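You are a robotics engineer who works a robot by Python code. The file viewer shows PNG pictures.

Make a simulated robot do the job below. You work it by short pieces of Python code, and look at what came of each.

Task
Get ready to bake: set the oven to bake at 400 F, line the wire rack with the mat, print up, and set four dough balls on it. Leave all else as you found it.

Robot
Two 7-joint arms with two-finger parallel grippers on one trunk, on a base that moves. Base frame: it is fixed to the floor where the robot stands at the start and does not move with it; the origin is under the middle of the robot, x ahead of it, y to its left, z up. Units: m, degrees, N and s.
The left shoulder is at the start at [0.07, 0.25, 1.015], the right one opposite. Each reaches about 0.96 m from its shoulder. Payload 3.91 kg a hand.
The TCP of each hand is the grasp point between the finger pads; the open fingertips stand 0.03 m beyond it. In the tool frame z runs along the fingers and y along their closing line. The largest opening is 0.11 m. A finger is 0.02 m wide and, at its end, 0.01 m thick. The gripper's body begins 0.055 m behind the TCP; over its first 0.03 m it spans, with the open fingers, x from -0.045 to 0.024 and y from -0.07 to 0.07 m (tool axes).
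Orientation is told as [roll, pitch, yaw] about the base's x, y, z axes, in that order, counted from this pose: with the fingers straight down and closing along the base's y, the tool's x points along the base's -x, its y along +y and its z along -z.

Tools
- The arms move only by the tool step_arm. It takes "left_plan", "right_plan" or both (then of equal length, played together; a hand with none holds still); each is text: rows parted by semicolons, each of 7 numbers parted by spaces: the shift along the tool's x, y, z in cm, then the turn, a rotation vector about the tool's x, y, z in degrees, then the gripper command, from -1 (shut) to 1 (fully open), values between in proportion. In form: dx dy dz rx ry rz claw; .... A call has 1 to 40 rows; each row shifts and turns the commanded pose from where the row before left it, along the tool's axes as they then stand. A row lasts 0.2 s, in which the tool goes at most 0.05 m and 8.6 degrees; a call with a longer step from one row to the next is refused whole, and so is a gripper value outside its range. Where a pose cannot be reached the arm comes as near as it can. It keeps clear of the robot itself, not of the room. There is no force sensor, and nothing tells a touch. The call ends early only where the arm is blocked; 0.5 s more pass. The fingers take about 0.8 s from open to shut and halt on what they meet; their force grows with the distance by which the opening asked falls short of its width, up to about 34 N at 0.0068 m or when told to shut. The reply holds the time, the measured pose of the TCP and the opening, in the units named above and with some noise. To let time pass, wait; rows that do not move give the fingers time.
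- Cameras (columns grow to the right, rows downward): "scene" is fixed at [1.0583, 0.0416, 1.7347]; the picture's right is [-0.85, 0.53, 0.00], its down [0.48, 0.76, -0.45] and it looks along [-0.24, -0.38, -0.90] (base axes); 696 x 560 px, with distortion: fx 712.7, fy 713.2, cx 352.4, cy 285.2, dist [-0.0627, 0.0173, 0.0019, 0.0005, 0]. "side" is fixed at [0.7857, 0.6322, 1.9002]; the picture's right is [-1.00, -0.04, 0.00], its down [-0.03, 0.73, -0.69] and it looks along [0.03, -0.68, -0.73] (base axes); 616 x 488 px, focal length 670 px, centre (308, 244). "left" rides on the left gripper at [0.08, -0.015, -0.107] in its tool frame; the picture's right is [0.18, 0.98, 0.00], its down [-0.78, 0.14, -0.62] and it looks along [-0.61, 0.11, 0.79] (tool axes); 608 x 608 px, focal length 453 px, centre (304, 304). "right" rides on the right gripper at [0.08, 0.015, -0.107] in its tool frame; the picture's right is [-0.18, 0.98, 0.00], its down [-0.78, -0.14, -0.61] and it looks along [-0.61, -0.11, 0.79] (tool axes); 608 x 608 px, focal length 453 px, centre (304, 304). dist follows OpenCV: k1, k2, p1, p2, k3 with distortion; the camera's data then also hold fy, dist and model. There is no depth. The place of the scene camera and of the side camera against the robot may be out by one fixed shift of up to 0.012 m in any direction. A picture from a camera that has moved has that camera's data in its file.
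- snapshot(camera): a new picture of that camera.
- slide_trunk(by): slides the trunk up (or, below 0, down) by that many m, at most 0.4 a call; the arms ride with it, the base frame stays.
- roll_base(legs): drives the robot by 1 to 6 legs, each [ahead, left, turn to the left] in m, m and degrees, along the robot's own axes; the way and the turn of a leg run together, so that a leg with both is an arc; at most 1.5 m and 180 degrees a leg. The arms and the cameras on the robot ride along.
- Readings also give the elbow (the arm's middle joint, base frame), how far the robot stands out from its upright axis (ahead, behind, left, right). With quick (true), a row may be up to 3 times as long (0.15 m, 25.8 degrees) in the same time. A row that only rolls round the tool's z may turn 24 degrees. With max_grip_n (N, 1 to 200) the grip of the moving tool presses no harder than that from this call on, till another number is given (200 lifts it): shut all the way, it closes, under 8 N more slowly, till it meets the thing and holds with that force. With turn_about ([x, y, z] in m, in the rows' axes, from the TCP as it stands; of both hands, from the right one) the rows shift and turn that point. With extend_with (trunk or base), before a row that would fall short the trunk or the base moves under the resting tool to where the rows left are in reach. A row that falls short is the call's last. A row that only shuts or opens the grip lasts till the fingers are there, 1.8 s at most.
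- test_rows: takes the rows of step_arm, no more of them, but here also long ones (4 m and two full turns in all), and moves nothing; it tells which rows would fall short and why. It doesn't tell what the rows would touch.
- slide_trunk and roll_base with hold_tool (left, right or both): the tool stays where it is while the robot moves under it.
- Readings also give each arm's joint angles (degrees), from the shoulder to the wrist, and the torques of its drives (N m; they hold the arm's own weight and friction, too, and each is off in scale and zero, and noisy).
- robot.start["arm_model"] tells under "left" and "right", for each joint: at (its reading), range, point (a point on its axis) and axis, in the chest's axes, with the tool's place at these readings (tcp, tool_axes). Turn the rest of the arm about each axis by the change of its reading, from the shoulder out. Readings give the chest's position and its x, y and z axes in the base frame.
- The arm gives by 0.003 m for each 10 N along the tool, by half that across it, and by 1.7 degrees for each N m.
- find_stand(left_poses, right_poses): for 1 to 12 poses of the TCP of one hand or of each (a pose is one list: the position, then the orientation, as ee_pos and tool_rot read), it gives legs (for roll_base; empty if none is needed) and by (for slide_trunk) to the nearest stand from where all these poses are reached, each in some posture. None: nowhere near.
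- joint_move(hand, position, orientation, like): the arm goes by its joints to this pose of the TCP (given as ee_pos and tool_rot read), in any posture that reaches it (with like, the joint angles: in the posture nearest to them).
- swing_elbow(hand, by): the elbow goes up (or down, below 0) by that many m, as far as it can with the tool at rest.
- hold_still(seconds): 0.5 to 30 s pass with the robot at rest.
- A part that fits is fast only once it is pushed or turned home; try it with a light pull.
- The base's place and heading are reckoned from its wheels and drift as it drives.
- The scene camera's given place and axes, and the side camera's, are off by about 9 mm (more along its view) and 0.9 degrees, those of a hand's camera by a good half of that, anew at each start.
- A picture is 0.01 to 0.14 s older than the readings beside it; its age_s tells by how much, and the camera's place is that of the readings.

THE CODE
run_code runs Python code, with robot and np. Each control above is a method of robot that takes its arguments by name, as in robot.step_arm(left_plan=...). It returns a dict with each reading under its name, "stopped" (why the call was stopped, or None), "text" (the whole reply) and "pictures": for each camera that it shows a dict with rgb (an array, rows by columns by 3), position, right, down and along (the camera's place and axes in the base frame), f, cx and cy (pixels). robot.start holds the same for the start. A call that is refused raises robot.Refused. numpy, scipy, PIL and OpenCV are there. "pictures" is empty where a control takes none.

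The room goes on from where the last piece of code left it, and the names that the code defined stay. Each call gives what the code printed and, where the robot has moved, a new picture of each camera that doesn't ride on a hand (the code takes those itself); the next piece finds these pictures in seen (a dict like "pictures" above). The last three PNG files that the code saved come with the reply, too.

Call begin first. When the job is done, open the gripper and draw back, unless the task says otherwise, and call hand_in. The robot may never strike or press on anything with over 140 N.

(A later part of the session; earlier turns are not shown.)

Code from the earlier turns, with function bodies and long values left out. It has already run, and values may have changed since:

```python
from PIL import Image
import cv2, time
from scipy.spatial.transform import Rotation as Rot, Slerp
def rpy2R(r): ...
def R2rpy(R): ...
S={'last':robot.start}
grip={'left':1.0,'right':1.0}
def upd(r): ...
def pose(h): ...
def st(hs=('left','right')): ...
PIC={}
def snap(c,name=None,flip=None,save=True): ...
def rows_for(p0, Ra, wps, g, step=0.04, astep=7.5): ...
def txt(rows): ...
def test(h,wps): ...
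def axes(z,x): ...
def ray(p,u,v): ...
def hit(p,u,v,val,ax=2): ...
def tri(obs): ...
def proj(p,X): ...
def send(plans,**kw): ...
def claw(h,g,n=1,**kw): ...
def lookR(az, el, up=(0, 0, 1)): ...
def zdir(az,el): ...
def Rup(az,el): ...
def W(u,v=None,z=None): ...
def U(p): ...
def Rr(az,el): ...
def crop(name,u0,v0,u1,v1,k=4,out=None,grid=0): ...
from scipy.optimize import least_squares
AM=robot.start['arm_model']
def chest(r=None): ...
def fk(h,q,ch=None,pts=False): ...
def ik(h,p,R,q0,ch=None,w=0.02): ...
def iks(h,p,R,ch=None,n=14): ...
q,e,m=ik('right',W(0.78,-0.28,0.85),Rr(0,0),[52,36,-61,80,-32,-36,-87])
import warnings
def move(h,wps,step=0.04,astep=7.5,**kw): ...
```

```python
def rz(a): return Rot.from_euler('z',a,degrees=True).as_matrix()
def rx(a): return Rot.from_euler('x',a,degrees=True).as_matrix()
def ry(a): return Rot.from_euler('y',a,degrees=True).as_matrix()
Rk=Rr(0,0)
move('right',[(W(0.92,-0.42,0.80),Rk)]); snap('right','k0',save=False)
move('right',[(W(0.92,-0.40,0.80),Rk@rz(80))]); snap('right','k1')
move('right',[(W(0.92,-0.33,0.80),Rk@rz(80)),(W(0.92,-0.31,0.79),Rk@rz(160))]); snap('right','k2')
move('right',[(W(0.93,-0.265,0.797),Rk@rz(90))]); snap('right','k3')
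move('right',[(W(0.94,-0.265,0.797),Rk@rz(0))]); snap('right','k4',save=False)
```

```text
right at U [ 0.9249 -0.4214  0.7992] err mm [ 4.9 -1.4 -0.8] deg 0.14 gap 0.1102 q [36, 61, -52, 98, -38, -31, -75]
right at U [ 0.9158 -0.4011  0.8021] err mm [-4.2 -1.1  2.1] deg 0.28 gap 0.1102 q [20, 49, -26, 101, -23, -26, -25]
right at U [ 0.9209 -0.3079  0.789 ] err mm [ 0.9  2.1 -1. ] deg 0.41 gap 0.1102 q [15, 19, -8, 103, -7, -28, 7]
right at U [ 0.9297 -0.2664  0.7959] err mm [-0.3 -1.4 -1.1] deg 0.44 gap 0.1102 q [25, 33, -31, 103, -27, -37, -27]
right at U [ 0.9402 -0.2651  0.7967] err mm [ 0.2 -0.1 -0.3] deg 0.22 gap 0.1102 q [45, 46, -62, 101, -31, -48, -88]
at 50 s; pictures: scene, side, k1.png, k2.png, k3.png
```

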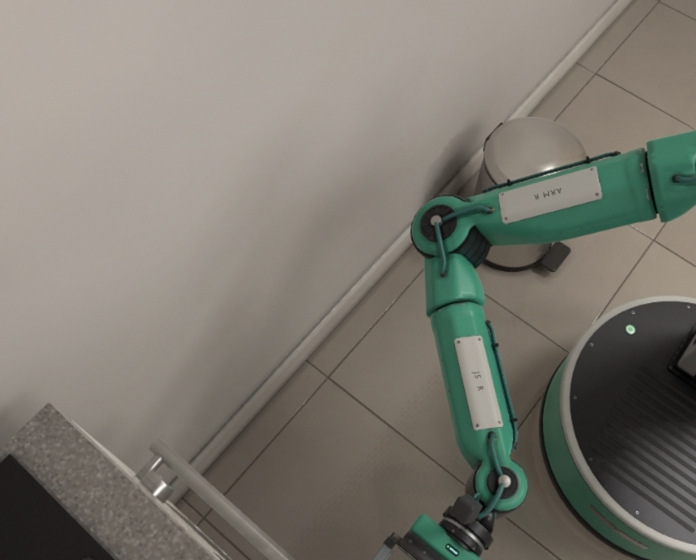

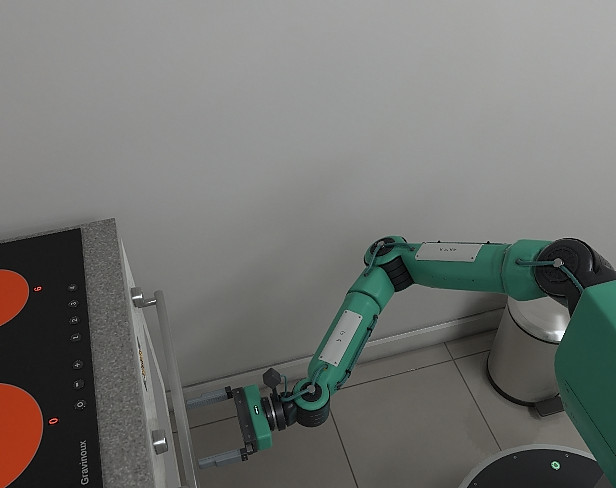

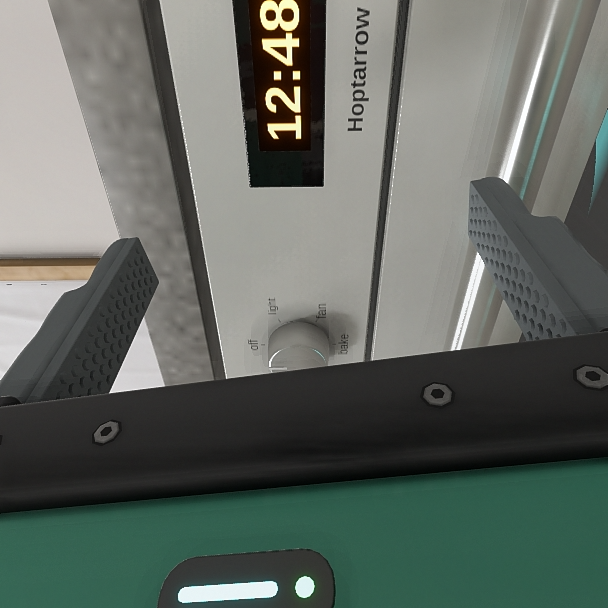

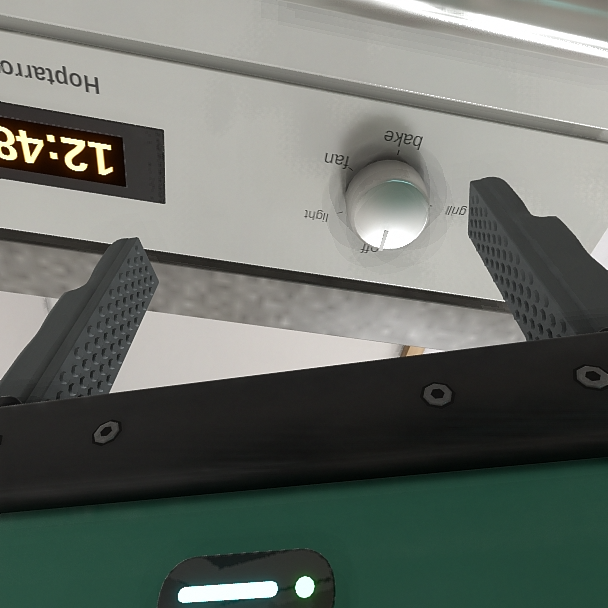

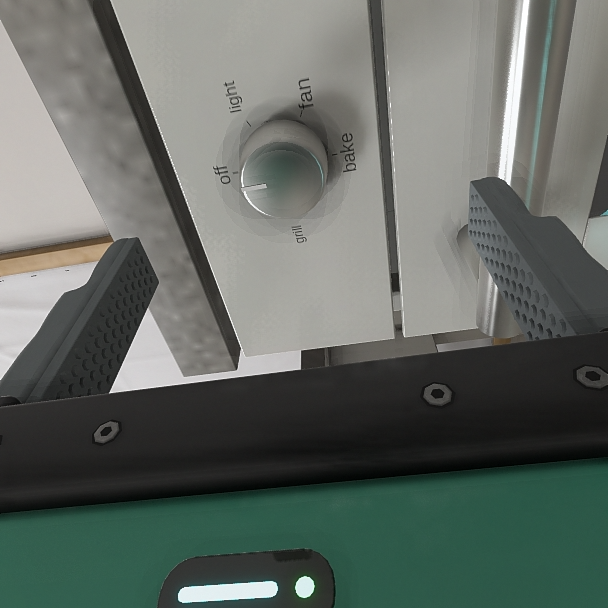

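```python
CAL={'left':np.zeros(6),'right':np.zeros(6)}
def corr(p,d):
    C=np.column_stack([p['right'],p['down'],p['along']])
    C2=C@Rot.from_rotvec(d[3:6]).as_matrix()
    q=dict(p);q['position']=np.array(p['position'])+C@d[:3];q['right'],q['down'],q['along']=C2.T
    return q
def ba(obs,sig=(0.004,0.008),d0=None):
    names=list(obs)
    X0=np.array([tri(obs[n])[0] for n in names])
    def f(x):
        d=x[:6];X=x[6:].reshape(-1,3);res=[]
        cc={}
        for n,Xi in zip(names,X):
            for pn,u,v in obs[n]:
                if pn not in cc: cc[pn]=corr(PIC[pn],d)
                res+=list(proj(cc[pn],Xi)-[u,v])
        return np.r_[res,d[:3]/sig[0],d[3:]/sig[1]]
    s=least_squares(f,np.r_[np.zeros(6),X0.ravel()],x_scale=0.01,loss='soft_l1',f_scale=1.5)
    res=f(s.x)[:-6]
    cov=np.linalg.inv(s.jac.T@s.jac)
    print('d mm',s.x[:3]*1000,'deg',np.degrees(s.x[3:6]),'rms',np.sqrt(np.mean(res**2)),'max',np.abs(res).max(),'sd',np.sqrt(np.diag(cov))[:6]*1000)
    return s.x[:6],dict(zip(names,s.x[6:].reshape(-1,3)))
obsR=dict(TL=[('r2',457,146),('r3',543,35),('r4',221,113),('k1',249,187),('k2',165,203),('r1',365,273)],
BL=[('r2',459,203),('r3',538,127),('r4',240,185),('k1',324,186),('k2',164,129),('r1',369,305)],
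TR=[('r4',435,71),('r5',93,121),('r1',467,249)],BR=[('r4',437,152),('r5',121,199),('r1',467,282)],
pin=[('r2',287.5,212.7),('r3',293,128),('r4',14,193),('k2',386,230),('k3',266,186)],
off=[('r2',283,177),('r3',289,84),('k3',236,173),('r4',20,150),('k1',264,344)],
light=[('r3',338,103),('k2',340,212),('k3',249,124),('r4',67,166),('r2',318,189)],
bake=[('k2',398,153),('k3',334,154),('k1',335,345)],
pTL=[('r2',88,166),('r3',20,69),('k3',245,356)],
ctop=[('r2',36,92),('k3',184,376),('r1',90,263)])
d,X=ba(obsR);CAL['right']=d
for n in X: print(n,U(X[n]))
def rect(name,d,org,ex,ey,w,h,res):
    p=corr(PIC[name],d) if d is not None else PIC[name]
    a,b=np.meshgrid((np.arange(w)-w/2)*res,(np.arange(h)-h/2)*res)
    P=np.array(org)+a[...,None]*np.array(ex)+b[...,None]*np.array(ey)-p['position']
    z=P@p['along'];mu=p['cx']+p['f']*(P@p['right'])/z;mv=p['cy']+p['f']*(P@p['down'])/z
    return cv2.remap(p['rgb'],mu.astype('f4'),mv.astype('f4'),cv2.INTER_CUBIC)
```

```text
d mm [ 0.7142  9.1101 -4.3934] deg [ 0.0876 -0.3763  0.2008] rms 0.7114100247736511 max 1.746027014117658 sd [0.6597 1.2659 1.7484 2.188  2.2388 1.9255]
TL [ 1.0296 -0.3788  0.829 ]
BL [ 1.03   -0.3788  0.7897]
TR [ 1.0291 -0.4876  0.829 ]
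BR [ 1.028  -0.4874  0.7897]
pin [ 1.0081 -0.2637  0.8132]
off [ 1.0307 -0.2635  0.8301]
light [ 1.0302 -0.2853  0.8178]
bake [ 1.0276 -0.2646  0.7811]
pTL [ 1.035  -0.136   0.8606]
ctop [ 1.0359 -0.1235  0.9084]
at 50 s; pictures: none, as the robot has not moved
```

```python
p,R=pose('right')
for dd in [np.zeros(6),CAL['right']]:
    c=corr(PIC['k4'],dd)
    print([proj(c,p+R@[x,y,0.03]).round(1) for y in(-0.0551,0.0551) for x in (0.01,-0.01)])
ims=[]
for n,v in [('r3',-0.264),('k3',-0.264),('k2',-0.264),('r5',-0.602)]:
    row=[]
    for u in (1.0295,1.008):
        im=rect(n,CAL['right'],W(u,v,0.805),W(0,-1,0),[0,0,-1],300,300,0.0004)
        cv2.line(im,(150,0),(150,300),(255,0,0),1);cv2.line(im,(0,150),(300,150),(255,0,0),1)
        row.append(im)
    ims.append(np.vstack(row))
Image.fromarray(np.hstack(ims)).save('a.png')
crop('k4',80,150,560,330,2,grid=20)
```

```text
[array([143.8, 247.7]), array([165. , 293.5]), array([470.8, 193.6]), array([468.3, 247. ])]
[array([149.2, 225. ]), array([169.8, 271.1]), array([466.5, 168.9]), array([464.8, 222.9])]
at 50 s; pictures: a.png, k4c.png
```

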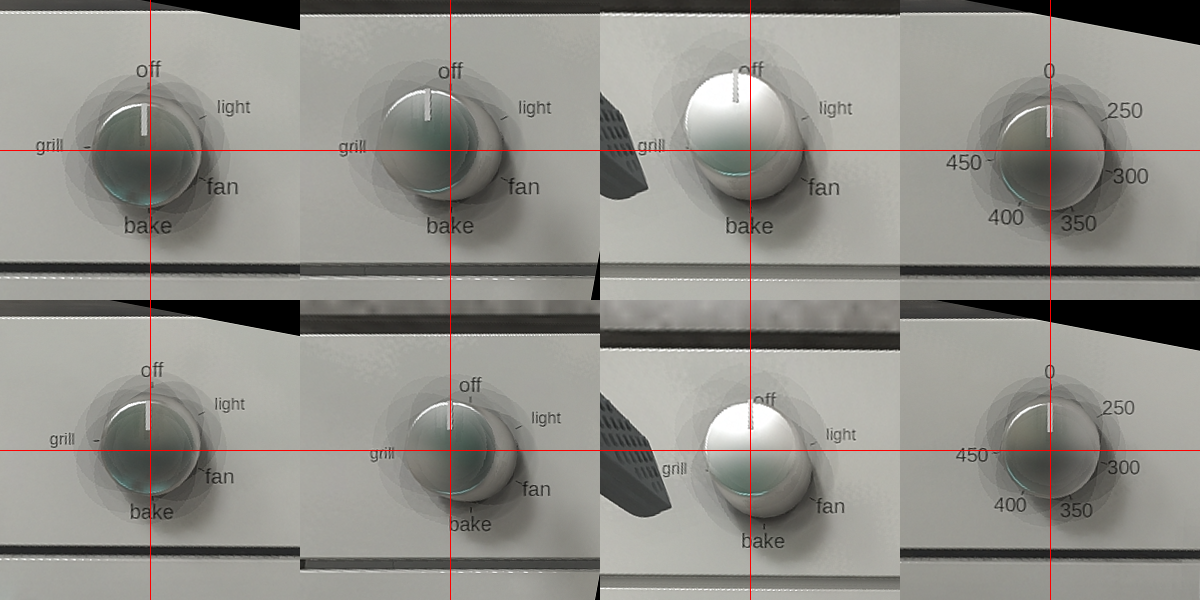

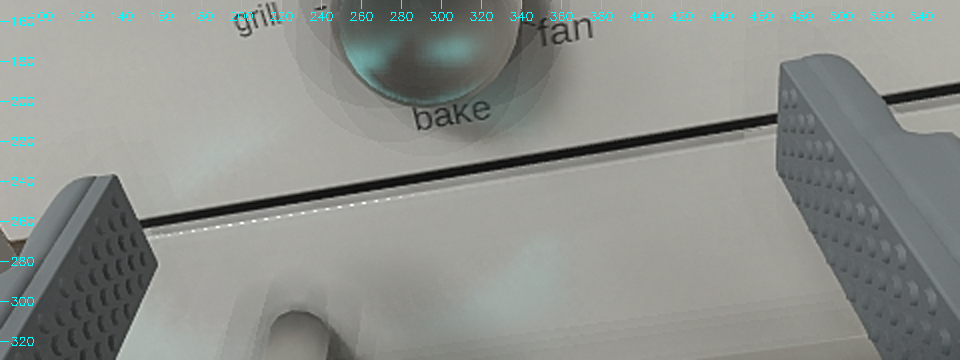

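```python
def camtool(h,name=None):
    p,R=pose(h);c=snap(h,'tmp',save=False);p,R=pose(h)
    q=dict(c);q['position']=R.T@(c['position']-p)
    for k in('right','down','along'):q[k]=R.T@c[k]
    return q
CT={h:camtool(h) for h in('left','right')}
TIP={'right':[(138,237),(158,281),(470,180),(468,236)]}
def ba(obs,h,sig=(0.004,0.008),wt=1.0):
    names=list(obs)
    X0=np.array([tri(obs[n])[0] for n in names])
    tips=[np.array([x,y,0.03]) for y in(-0.0551,0.0551) for x in (0.01,-0.01)]
    def f(x):
        d=x[:6];X=x[6:].reshape(-1,3);res=[]
        cc={}
        for n,Xi in zip(names,X):
            for pn,u,v in obs[n]:
                if pn not in cc: cc[pn]=corr(PIC[pn],d)
                res+=list(proj(cc[pn],Xi)-[u,v])
        c=corr(CT[h],d)
        for t,o in zip(tips,TIP[h]): res+=list(wt*(proj(c,t)-o))
        return np.r_[res,d[:3]/sig[0],d[3:]/sig[1]]
    s=least_squares(f,np.r_[np.zeros(6),X0.ravel()],x_scale=0.01,loss='soft_l1',f_scale=1.5)
    res=f(s.x)[:-6]
    print('d mm',s.x[:3]*1000,'deg',np.degrees(s.x[3:6]),'rms',np.sqrt(np.mean(res**2)),'max',np.abs(res).max(),'tips',res[-8:].round(1))
    return s.x[:6],dict(zip(names,s.x[6:].reshape(-1,3)))
d,X=ba(obsR,'right');CAL['right']=d
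for n in X: print(n,U(X[n]))
def cp(n,h=None):
    h=h or PIC[n].get('hand') or ('right' if n[0] in 'rk' else 'left')
    return corr(PIC[n],CAL[h])
def ctri(obs): 
    X,e=tri([(cp(n),u,v) for n,u,v in obs]); return U(X),e
print('handle end',ctri([('r3',175,366),('r2',205,373),('k3',492,338)]))
print('handle post',ctri([('r3',232,315),('r2',243,333),('r4',25,335)]))
up=U(X['off'])[0];uf=U(X['pin'])[0]
ims=[]
for n,v in [('r3',-0.264),('k3',-0.264),('k4',-0.264),('r5',-0.602)]:
    row=[]
    for u in (up,uf):
        im=rect(n,CAL['right'],W(u,v,0.805),W(0,-1,0),[0,0,-1],300,300,0.0003)
        cv2.line(im,(150,0),(150,300),(255,0,0),1);cv2.line(im,(0,150),(300,150),(255,0,0),1)
        row.append(im)
    ims.append(np.vstack(row))
Image.fromarray(np.hstack(ims)).save('a.png')
```

```text
d mm [3.5726 3.1953 2.4137] deg [-0.208  -0.915  -0.1613] rms 1.0785813209351351 max 3.2119945226655204 tips [ 1.1 -1.3  3.2  1.6  0.9 -0.5  0.8 -0.9]
TL [ 1.0376 -0.3784  0.8294]
BL [ 1.0381 -0.3784  0.79  ]
TR [ 1.0375 -0.4871  0.8294]
BR [ 1.0364 -0.487   0.79  ]
pin [ 1.016  -0.2635  0.8132]
off [ 1.038  -0.2632  0.8301]
light [ 1.038 -0.285  0.818]
bake [ 1.0346 -0.2647  0.781 ]
pTL [ 1.0419 -0.1359  0.8609]
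ctop [ 1.0425 -0.123   0.9083]
handle end (array([ 0.9811, -0.1871,  0.7205]), [0.0013, 0.0018, 0.0011])
handle post (array([ 1.0309, -0.2071,  0.7169]), [0.0003, 0.0013, 0.0016])
at 50 s; pictures: a.png
```

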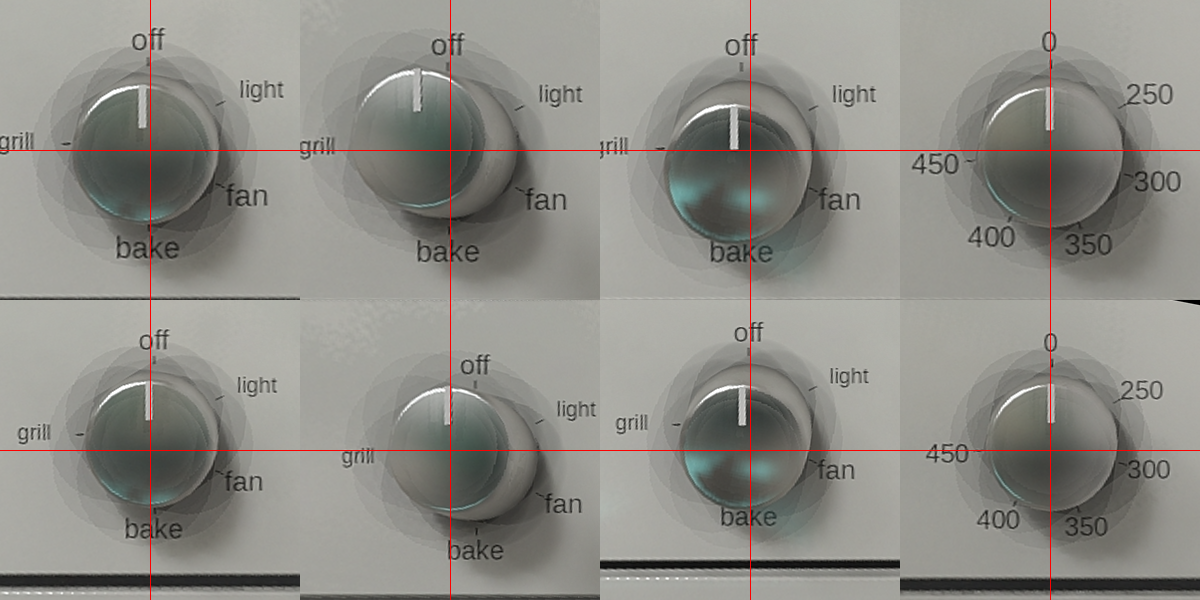

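```python
def G(gap): return gap/0.055-1
def wait(s=0.5): return upd(robot.hold_still(seconds=s))
KL=np.array([1.004,-0.263,0.8057])
move('right',[(W(0.97,KL[1],KL[2]),Rk,G(0.062))],step=0.02)
wait()
move('right',[(W(KL),Rk)],step=0.01)
wait(); print(U(pose('right')[0]))
snap('right','k5')
test('right',[(W(KL),Rk@rz(90)),(W(KL),Rk@rz(180))])
```

```text
right at U [ 0.9703 -0.2635  0.8065] err mm [ 0.3 -0.5  0.8] deg 0.42 gap 0.0614 q [48, 44, -62, 96, -29, -45, -89]
right at U [ 1.0032 -0.262   0.8035] err mm [-0.8  1.  -2.2] deg 0.36 gap 0.0614 q [50, 41, -62, 89, -30, -42, -89]
[ 1.0033 -0.2621  0.8037]
every row is in reach
at 54 s; pictures: scene, side, k5.png
```

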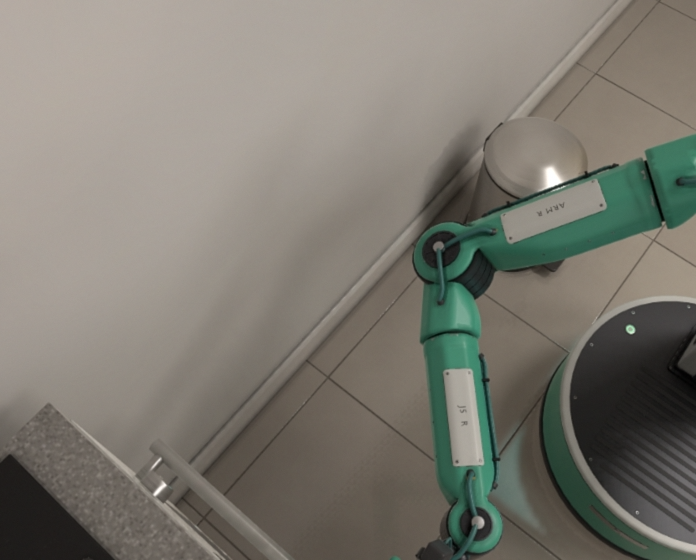

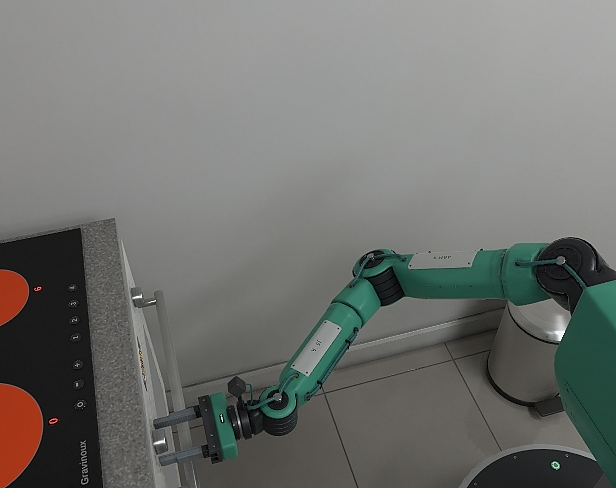

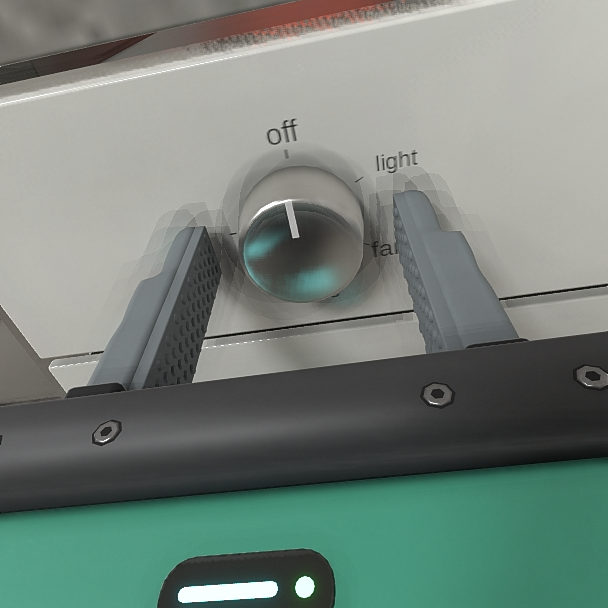

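```python
c=cp('k5')
def hitU(c,u,v,val,ax=2):
    o,d=ray(c,u,v);o=U(o);d=U(d);return o+d*(val-o[ax])/d[ax]
print('pointer inner',hitU(c,295.5,238,1.016,0),'off',hitU(c,286.5,154,1.038,0),'tcp',U(pose('right')[0]))
move('right',[(W(1.004,-0.2622,0.8055),Rk)],step=0.01)
claw('right',-1,max_grip_n=25)
print(U(pose('right')[0]),S['last']['right_joint torques'])
r=send({'right':[[0,0,0,0,0,6,-1]]*10}); print(U(pose('right')[0]),r['right_finger_gap'],r['right_joint torques'],r['right_joint angles'])
snap('right','k6')
```

```text
pointer inner [ 1.016  -0.2637  0.8132] off [ 1.038  -0.2638  0.831 ] tcp [ 1.0033 -0.2621  0.8037]
right at U [ 1.0053 -0.2629  0.8074] err mm [ 1.3 -0.7  1.9] deg 0.36 gap 0.0614 q [50, 41, -62, 89, -30, -42, -89]
right gap 0.0412
[ 1.0046 -0.263   0.8065] [24.24, 5.22, 9.12, 5.33, -0.73, 0.24, 0.11]
[ 1.0046 -0.2629  0.8067] 0.0412 [25.94, 6.71, 10.31, 7.63, -1.23, 0.17, 0.1] [38.1, 32.9, -40.6, 89.4, -27.3, -34.5, -48.4]
at 58 s; pictures: scene, side, k6.png
```

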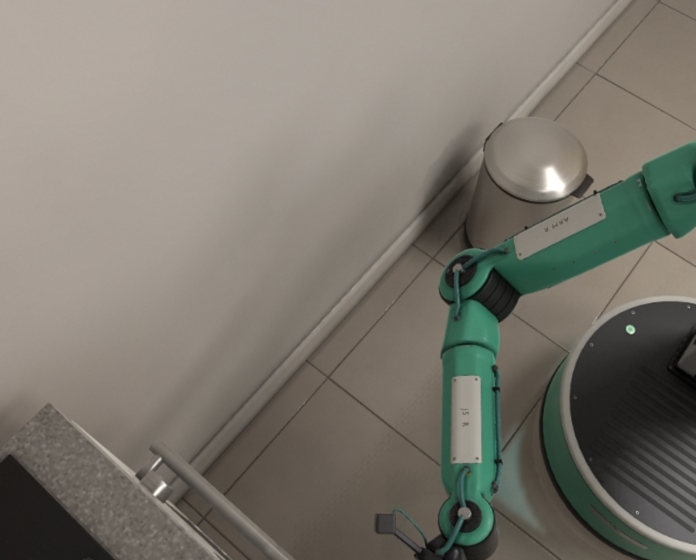

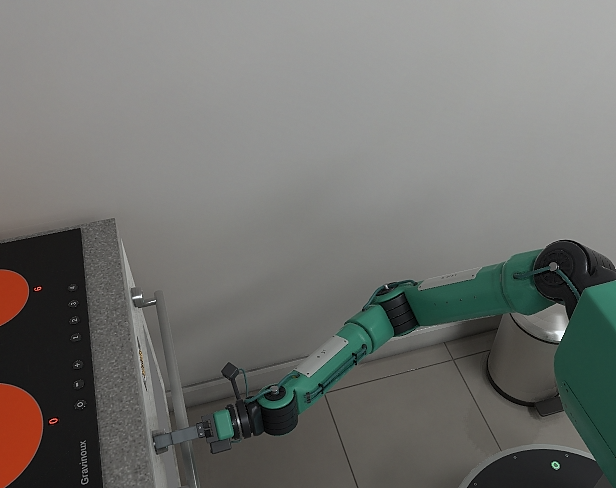

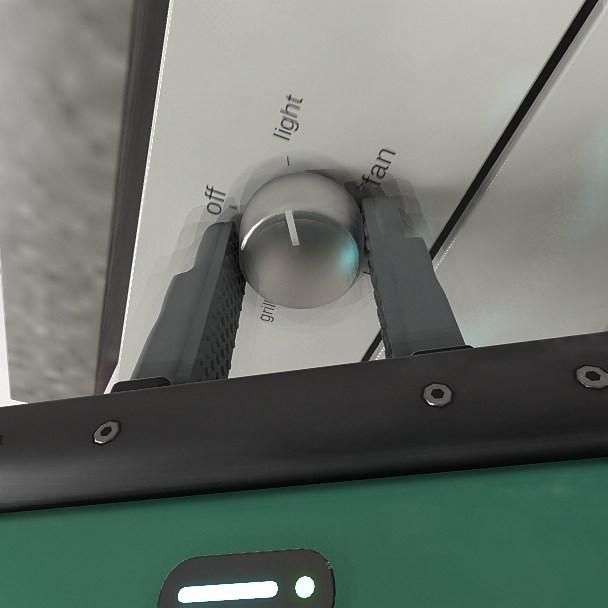

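```python
for i in range(2):
    r=send({'right':[[0,0,0,0,0,6,-1]]*10}); print(U(pose('right')[0]),r['right_finger_gap'],r['right_joint torques'],r['right_joint angles'])
print(Rot.from_matrix(Rk.T@pose('right')[1]).as_rotvec(degrees=True))
snap('right','k7')
```

```text
[ 1.0043 -0.2627  0.8068] 0.0412 [23.08, 3.71, 3.89, 9.0, -0.27, 1.06, 0.06] [29.1, 18.4, -18.7, 89.3, -17.7, -27.9, -19.1]
[ 1.0044 -0.2624  0.807 ] 0.0411 [26.78, 0.63, 1.78, 11.53, -0.39, 1.93, 0.09] [26.5, 3.7, -1.6, 89.5, 0.1, -25.9, 3.9]
[ -0.2094   0.1569 179.8508]
at 63 s; pictures: scene, side, k7.png
```

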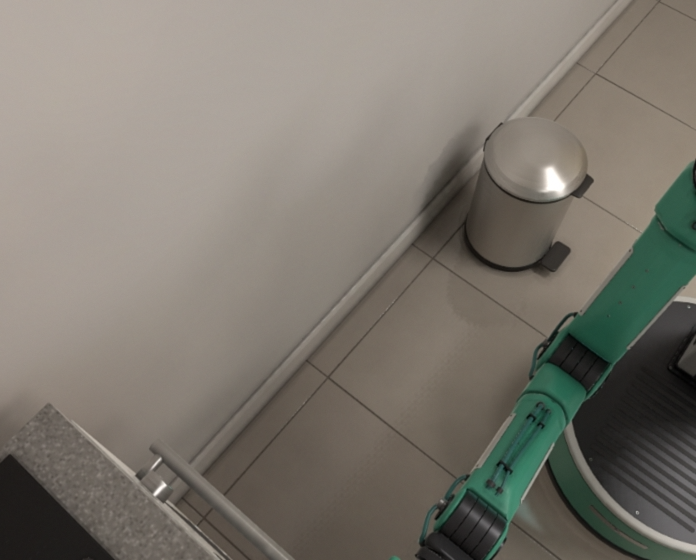

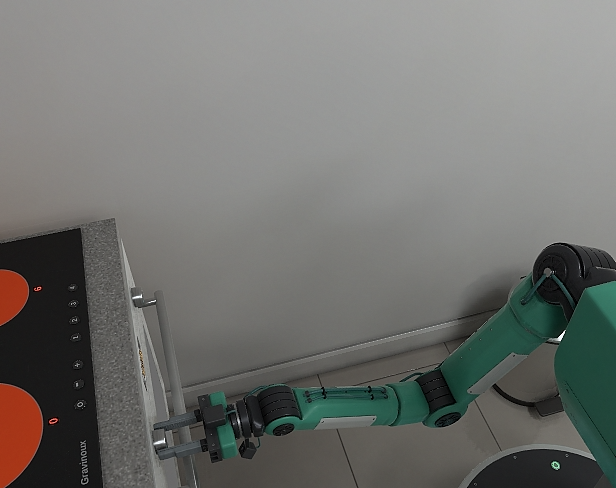

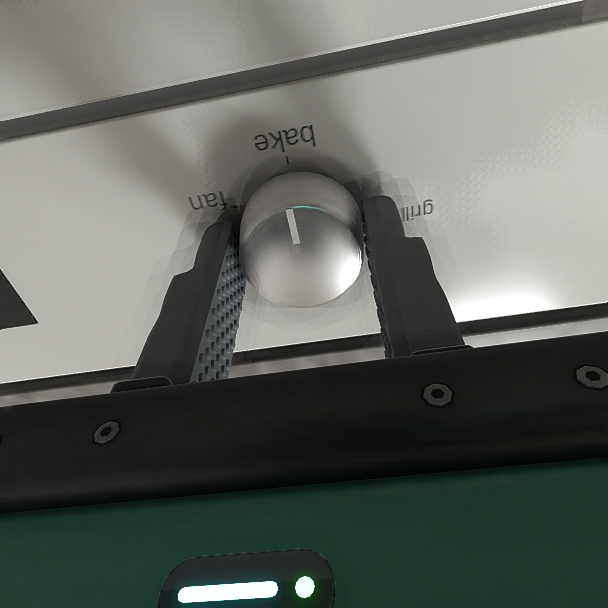

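```python
claw('right',G(0.062))
p,R=pose('right')
move('right',[(W(0.92,-0.263,0.806),R)],step=0.02)
move('right',[(W(0.92,-0.3,0.806),Rk@rz(90)),(W(0.92,-0.34,0.80),Rk@rz(0))])
snap('right','k8')
KR=np.array([1.003,-0.6022,0.8055])
move('right',[(W(0.92,KR[1],KR[2]),Rk),(W(0.97,KR[1],KR[2]),Rk)],step=0.03);wait()
snap('right','k9');st(['right'])
test('right',[(W(KR),Rk),(W(KR),Rk@rz(105)),(W(KR),Rk@rz(210))])
```

```text
right gap 0.0621
right at U [ 0.9198 -0.2631  0.8068] err mm [-0.2 -0.1  0.8] deg 0.1 gap 0.0621 q [15, 4, -1, 106, 0, -31, 4]
right at U [ 0.9194 -0.3382  0.7975] err mm [-0.6  1.8 -2.5] deg 0.22 gap 0.0621 q [37, 54, -53, 103, -32, -40, -87]
right at U [ 0.974  -0.6044  0.8068] err mm [ 4.  -2.2  1.3] deg 0.45 gap 0.0621 q [28, 50, -14, 70, -71, 7, -58]
right [1.1146, -0.2681, 0.8071] [174.0, 89.6, 12.5] gap 0.0621 q [27.8, 49.9, -14.4, 70.3, -71.0, 7.3, -58.2] elb [0.5645, -0.3925, 0.7912]
t 76.1 base [0.1892, 0.0617, 18.6] chest [0.1967, 0.0659, 1.0151] out [0.798, 0.29, 0.662, 0.664]
every row is in reach
at 76 s; pictures: scene, side, k8.png, k9.png
```

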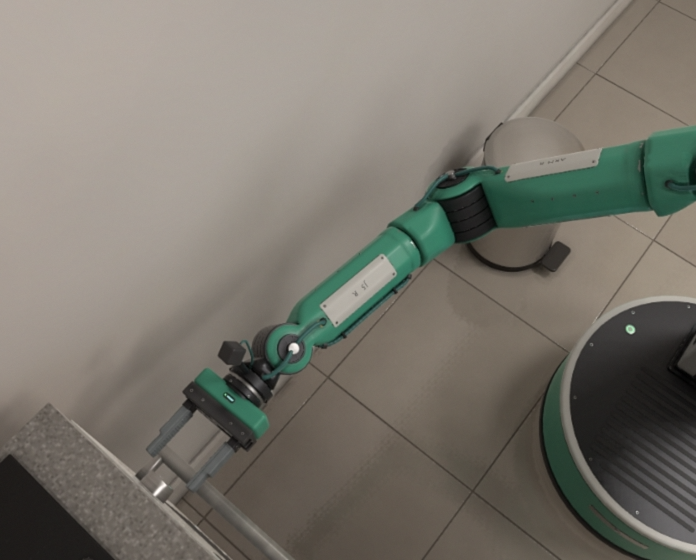

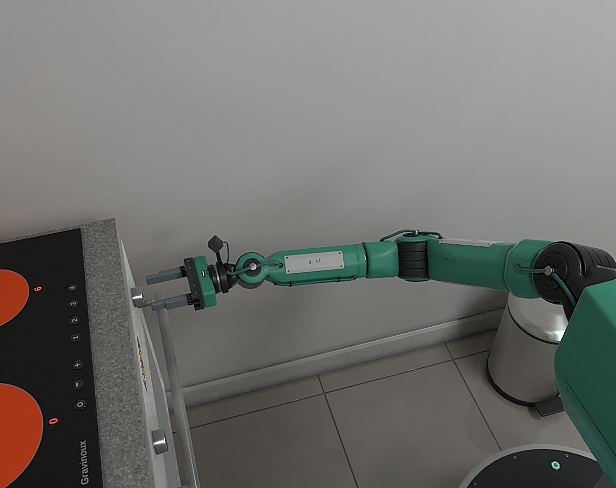

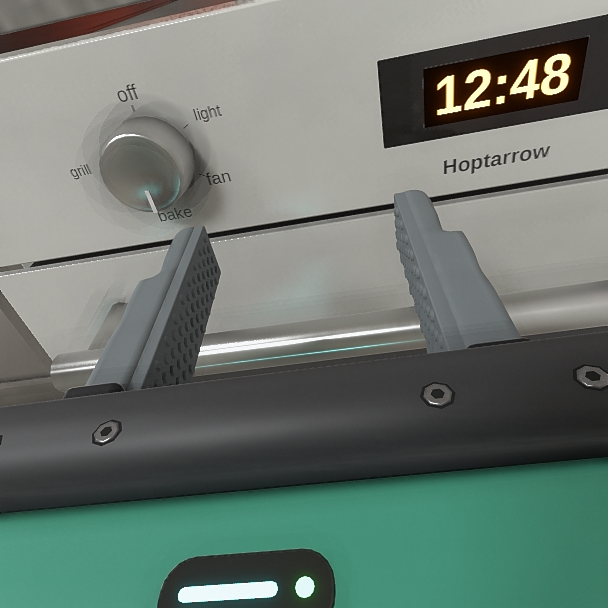

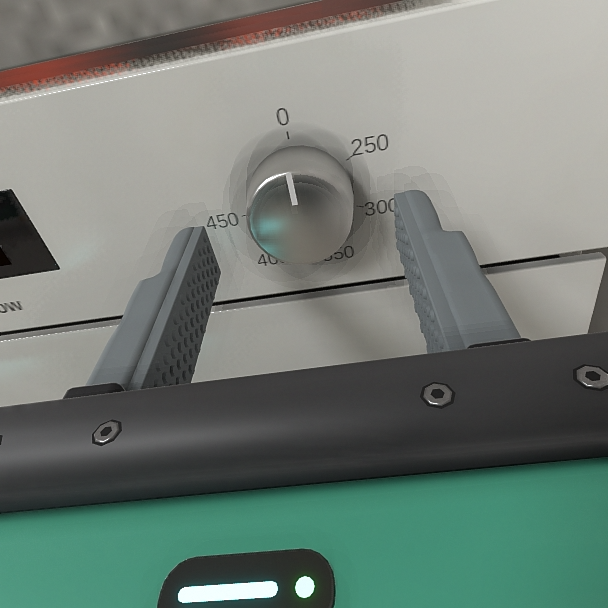

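```python
c=cp('k9')
print('pointer inner',hitU(c,294.5,205,1.015,0),'off',hitU(c,288,135,1.037,0),'tcp',U(pose('right')[0]))
print(ctri([('k9',294.5,205),('r5',326,116)]),ctri([('k9',288,135),('r5',320,71.5)]))
move('right',[(W(1.003,-0.6035,0.806),Rk)],step=0.01);wait()
snap('right','k10');print(U(pose('right')[0]))
```

```text
pointer inner [ 1.015  -0.6021  0.8125] off [ 1.037  -0.6025  0.8304] tcp [ 0.974  -0.6045  0.8071]
(array([ 1.0122, -0.6024,  0.8138]), [0.0001, 0.0001]) (array([ 1.0359, -0.6024,  0.8308]), [0.0002, 0.0002])
right at U [ 1.0019 -0.6002  0.8052] err mm [-1.1  3.3 -0.8] deg 0.5 gap 0.0621 q [34, 47, -16, 64, -72, 10, -60]
[ 1.0016 -0.6004  0.8053]
at 78 s; pictures: scene, side, k10.png
```

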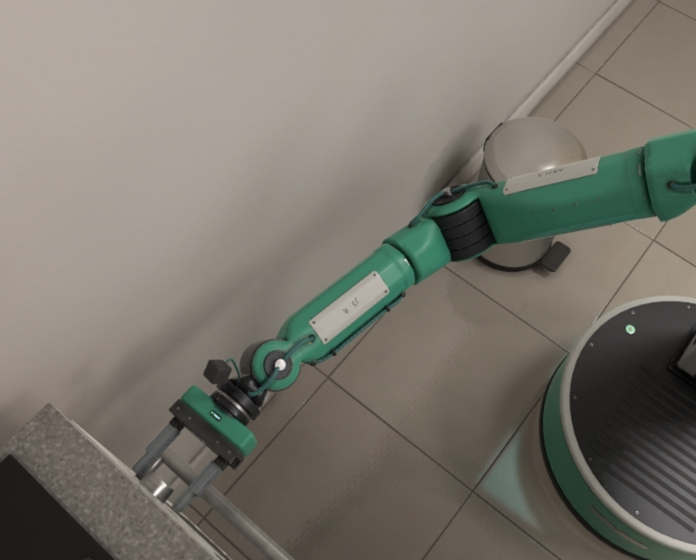

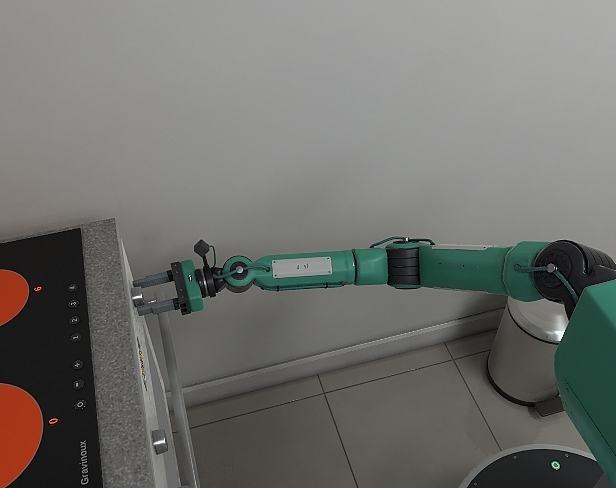

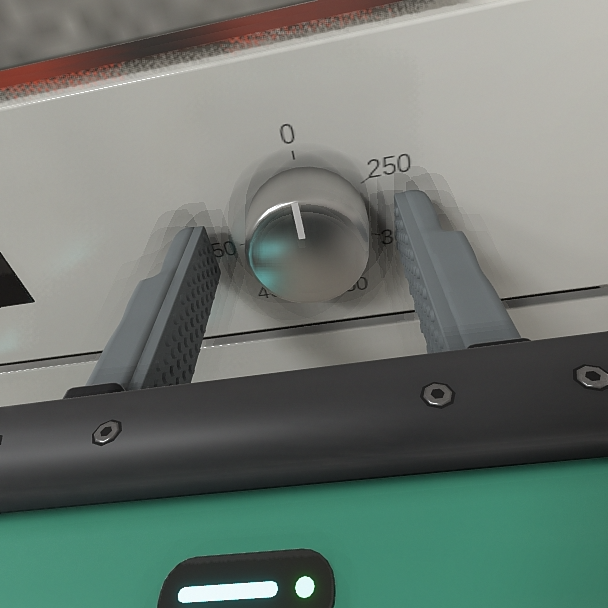

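```python
send({'right':[[0.05,0.17,0,0,0,0,grip['right']]]});print(U(pose('right')[0]))
claw('right',-1,max_grip_n=25)
print(U(pose('right')[0]),S['last']['right_joint torques'])
for n in (10,10,10):
    r=send({'right':[[0,0,0,0,0,6,-1]]*n}); print(U(pose('right')[0]),r['right_finger_gap'],r['right_joint torques'],r['right_joint angles'])
    if r['stopped']: break
snap('right','k11')
```

```text
[ 1.0008 -0.6023  0.8061]
right gap 0.0413
[ 1.0009 -0.6026  0.8064] [22.44, 15.1, 7.32, 7.31, 0.09, -0.46, 0.03]
[ 1.0007 -0.6026  0.8065] 0.0413 [23.51, 15.76, 10.0, 7.02, 0.03, -0.18, -0.1] [35.9, 50.7, -24.8, 64.2, -47.4, 5.9, -17.9]
[ 1.0005 -0.6023  0.8064] 0.0411 [20.78, 14.43, 6.52, 5.45, -0.02, 0.54, 0.13] [37.3, 52.5, -29.6, 64.3, -18.3, 3.9, 16.0]
[ 1.0003 -0.6023  0.8065] 0.0411 [22.7, 15.2, 8.51, 5.42, 0.04, 0.96, 0.12] [38.9, 54.2, -34.0, 64.6, 12.1, 3.6, 49.0]
at 86 s; pictures: scene, side, k11.png
```

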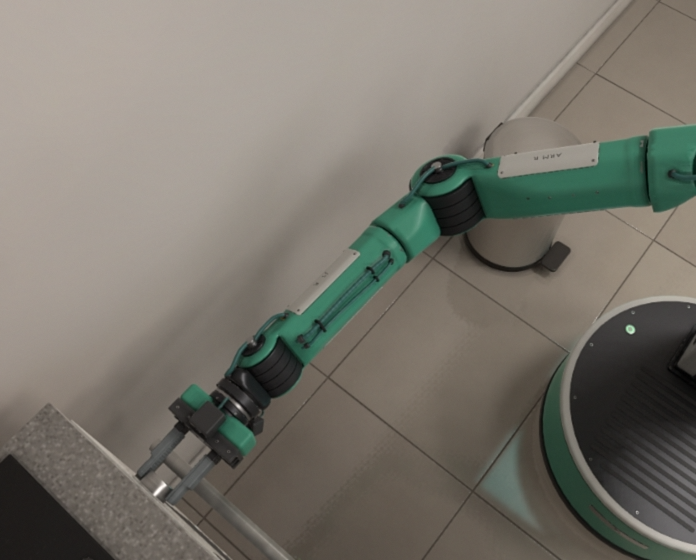

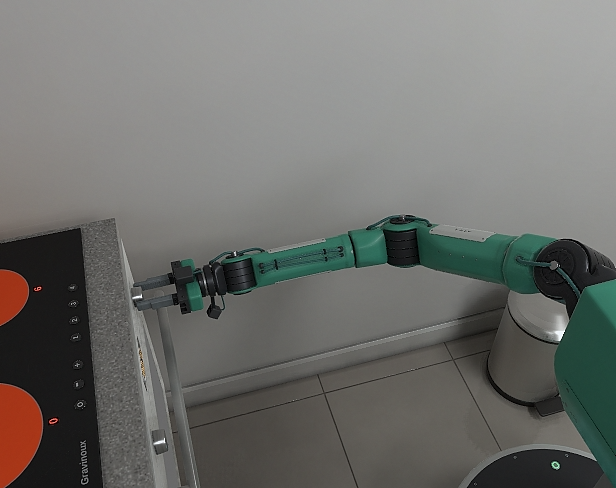

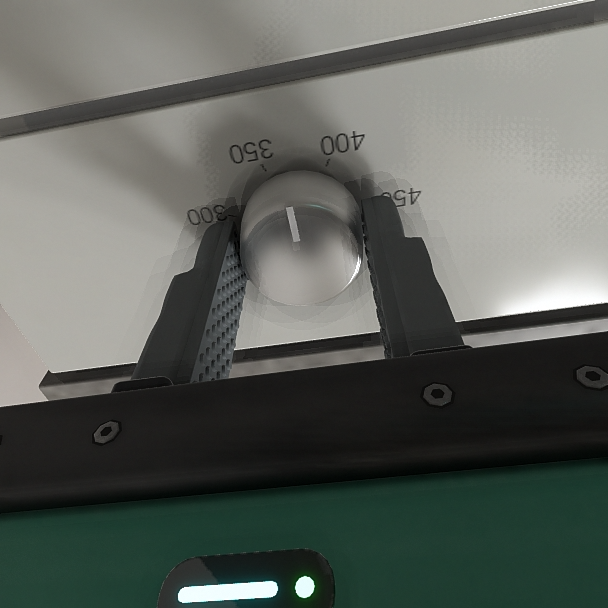

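```python
r=send({'right':[[0,0,0,0,0,5,-1]]*6}); print(U(pose('right')[0]),r['right_finger_gap'],r['right_joint torques'],r['right_joint angles'])
snap('right','k12')
claw('right',G(0.062))
p,R=pose('right')
move('right',[(W(0.91,-0.602,0.806),R)],step=0.02)
move('right',[(W(0.91,-0.6,0.806),Rk@rz(100)),(W(0.92,-0.595,0.775),Rr(0,12),1.0)]);wait()
snap('right','k13')
ims=[]
for u in (1.037,1.0145):
    im=rect('k13',CAL['right'],W(u,-0.6024,0.806),W(0,-1,0),[0,0,-1],400,400,0.00025)
    cv2.line(im,(200,200),(int(200+190*np.sin(np.radians(210))),int(200-190*np.cos(np.radians(210)))),(255,0,0),1)
    ims.append(im)
Image.fromarray(np.hstack(ims)).save('a.png')
```

```text
[ 1.0005 -0.6028  0.8066] 0.0411 [23.95, 15.65, 9.84, 4.76, 0.03, 1.4, 0.12] [40.1, 55.1, -36.8, 64.4, 27.2, 4.2, 65.7]
right gap 0.062
right at U [ 0.9112 -0.6002  0.8073] err mm [1.2 1.8 1.3] deg 0.05 gap 0.062 q [15, 58, -12, 83, 27, -1, 62]
right at U [ 0.9189 -0.5957  0.7739] err mm [-1.1 -0.7 -1.1] deg 0.36 gap 0.1095 q [19, 24, 23, 74, -72, 27, -88]
at 97 s; pictures: scene, side, k12.png, k13.png, a.png
```

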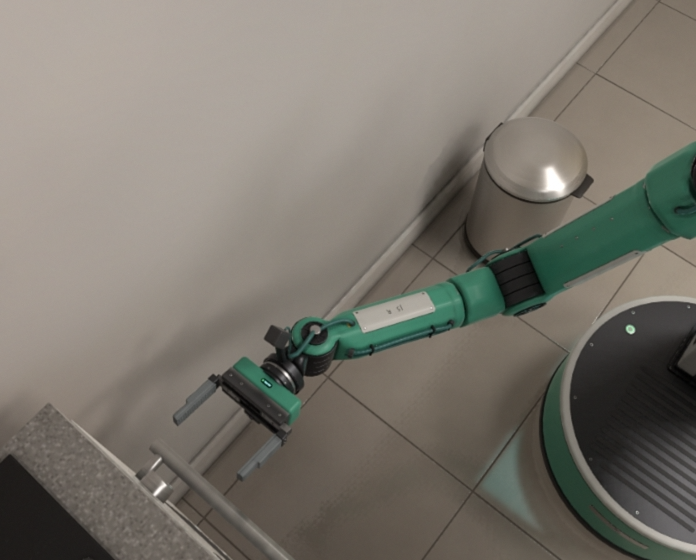

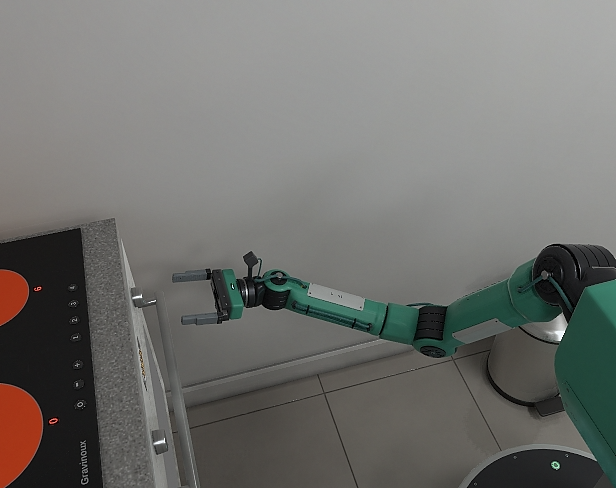

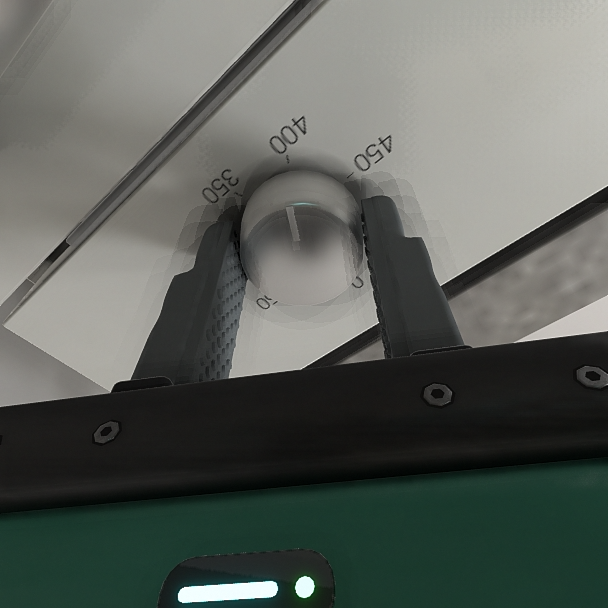

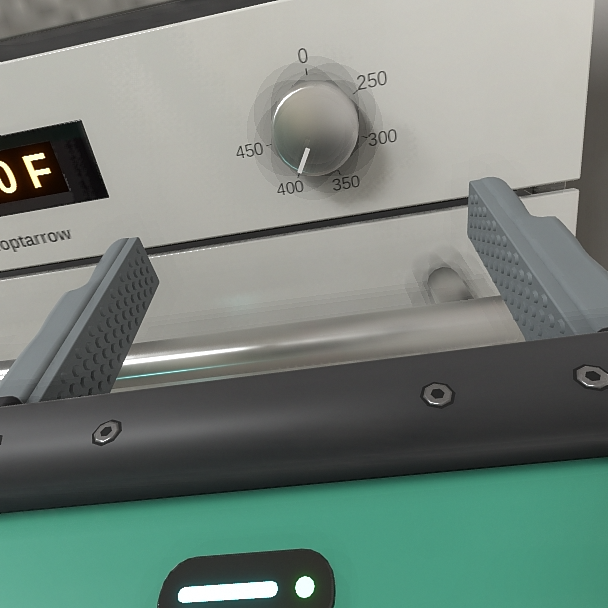

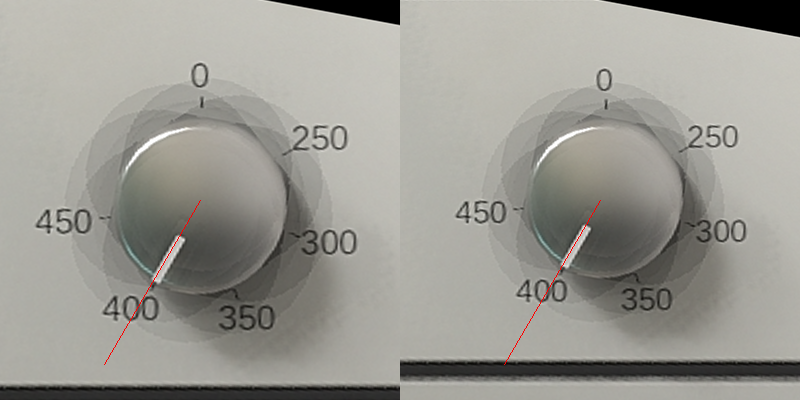

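```python
move('right',[(W(0.82,-0.43,0.80),Rr(-5,5))]);wait()
snap('right','r6')
move('right',[(W(0.80,-0.43,0.66),Rr(-5,-5))]);wait()
snap('right','r7');st(['right'])
```

```text
right at U [ 0.8204 -0.4311  0.8002] err mm [ 0.4 -1.1  0.2] deg 0.28 gap 0.1095 q [5, 4, 24, 114, -139, 30, -33]
right at U [ 0.7997 -0.4286  0.6594] err mm [-0.3  1.4 -0.6] deg 0.44 gap 0.1095 q [-4, 5, 21, 104, -133, 22, -39]
right [0.894, -0.1559, 0.6599] [-1.8, 85.3, -168.7] gap 0.1095 q [-4.2, 5.1, 20.8, 104.4, -133.3, 21.7, -39.2] elb [0.3386, -0.1945, 0.6204]
t 101.1 base [0.1892, 0.0617, 18.6] chest [0.1945, 0.0664, 1.0151] out [0.631, 0.29, 0.663, 0.501]
at 101 s; pictures: scene, side, r6.png, r7.png
```

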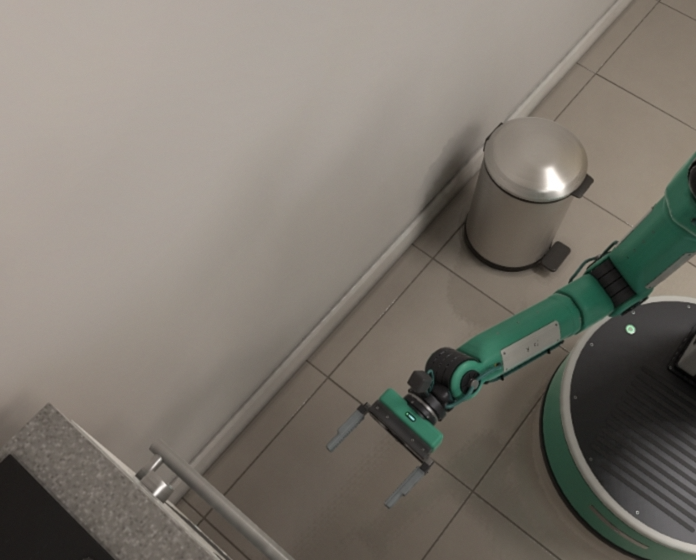

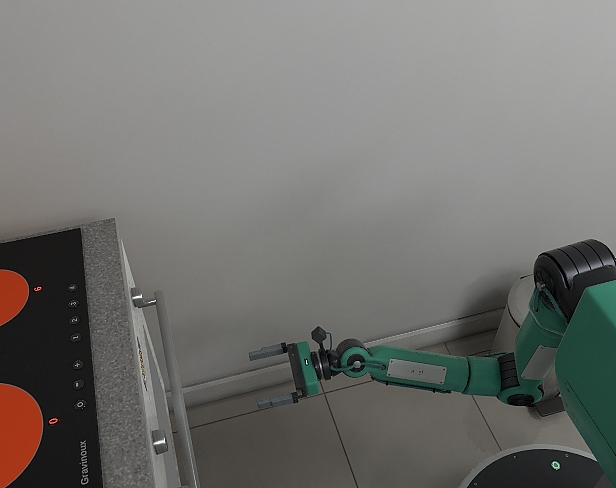

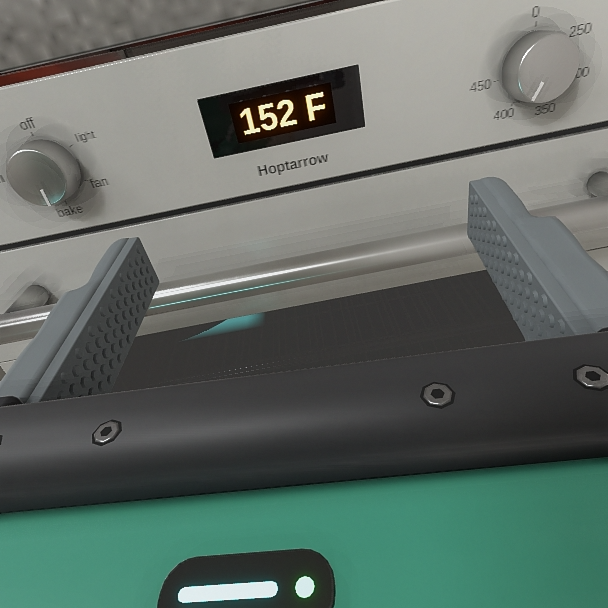

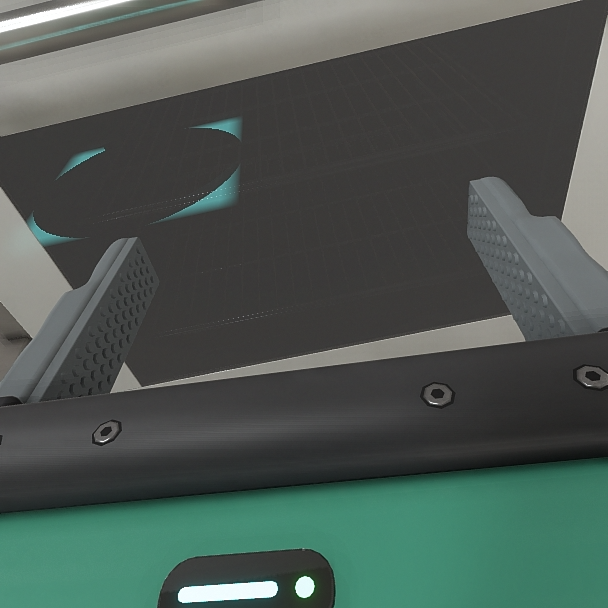

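```python
im=PIC['r7']['rgb'].astype(float); Image.fromarray(np.clip((cv2.GaussianBlur(im,(0,0),0.8)-48)*10,0,255).astype('u1')).save('a.png')
move('right',[(W(0.8,-0.4,0.9),Rr(0,0)),(W(0.8,-0.3,1.1),Rr(0,-20))])
upd(robot.slide_trunk(by=0.15)); st()
upd(robot.roll_base(legs=[[0,0.3,0],[0.1,0,0]])); st()
snap('left','l6');snap('right','r8')
```

```text
right at U [ 0.8027 -0.2996  1.1008] err mm [2.7 0.4 0.8] deg 0.26 gap 0.1095 q [54, 21, -3, 127, -160, 107, 15]
left [0.5722, 0.5096, 1.447] [0.0, 64.5, -160.7] gap 0.11 q [150.1, 60.4, -95.8, 115.1, 83.2, -82.7, -124.4] elb [0.1775, 0.6798, 1.3494]
right [0.8542, -0.0323, 1.2483] [0.7, 70.0, -160.9] gap 0.1095 q [53.4, 21.1, -3.0, 127.0, -160.0, 107.1, 15.3] elb [0.6785, -0.1865, 0.9558]
t 106.6 base [0.1892, 0.0617, 18.6] chest [0.1966, 0.0654, 1.165] out [0.629, 0.29, 0.663, 0.464]
left [0.5755, 0.8275, 1.4505] [0.0, 64.7, -161.1] gap 0.11 q [150.2, 60.4, -95.7, 115.0, 83.3, -82.8, -124.5] elb [0.1841, 0.9981, 1.35]
right [0.8569, 0.2815, 1.2507] [0.7, 70.0, -161.3] gap 0.1095 q [53.5, 21.1, -3.0, 127.0, -160.0, 107.2, 15.3] elb [0.6842, 0.1311, 0.9613]
t 110.2 base [0.1941, 0.3854, 17.9] chest [0.1988, 0.3883, 1.1658] out [0.628, 0.29, 0.663, 0.464]
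at 110 s; pictures: scene, side, a.png, l6.png, r8.png
```

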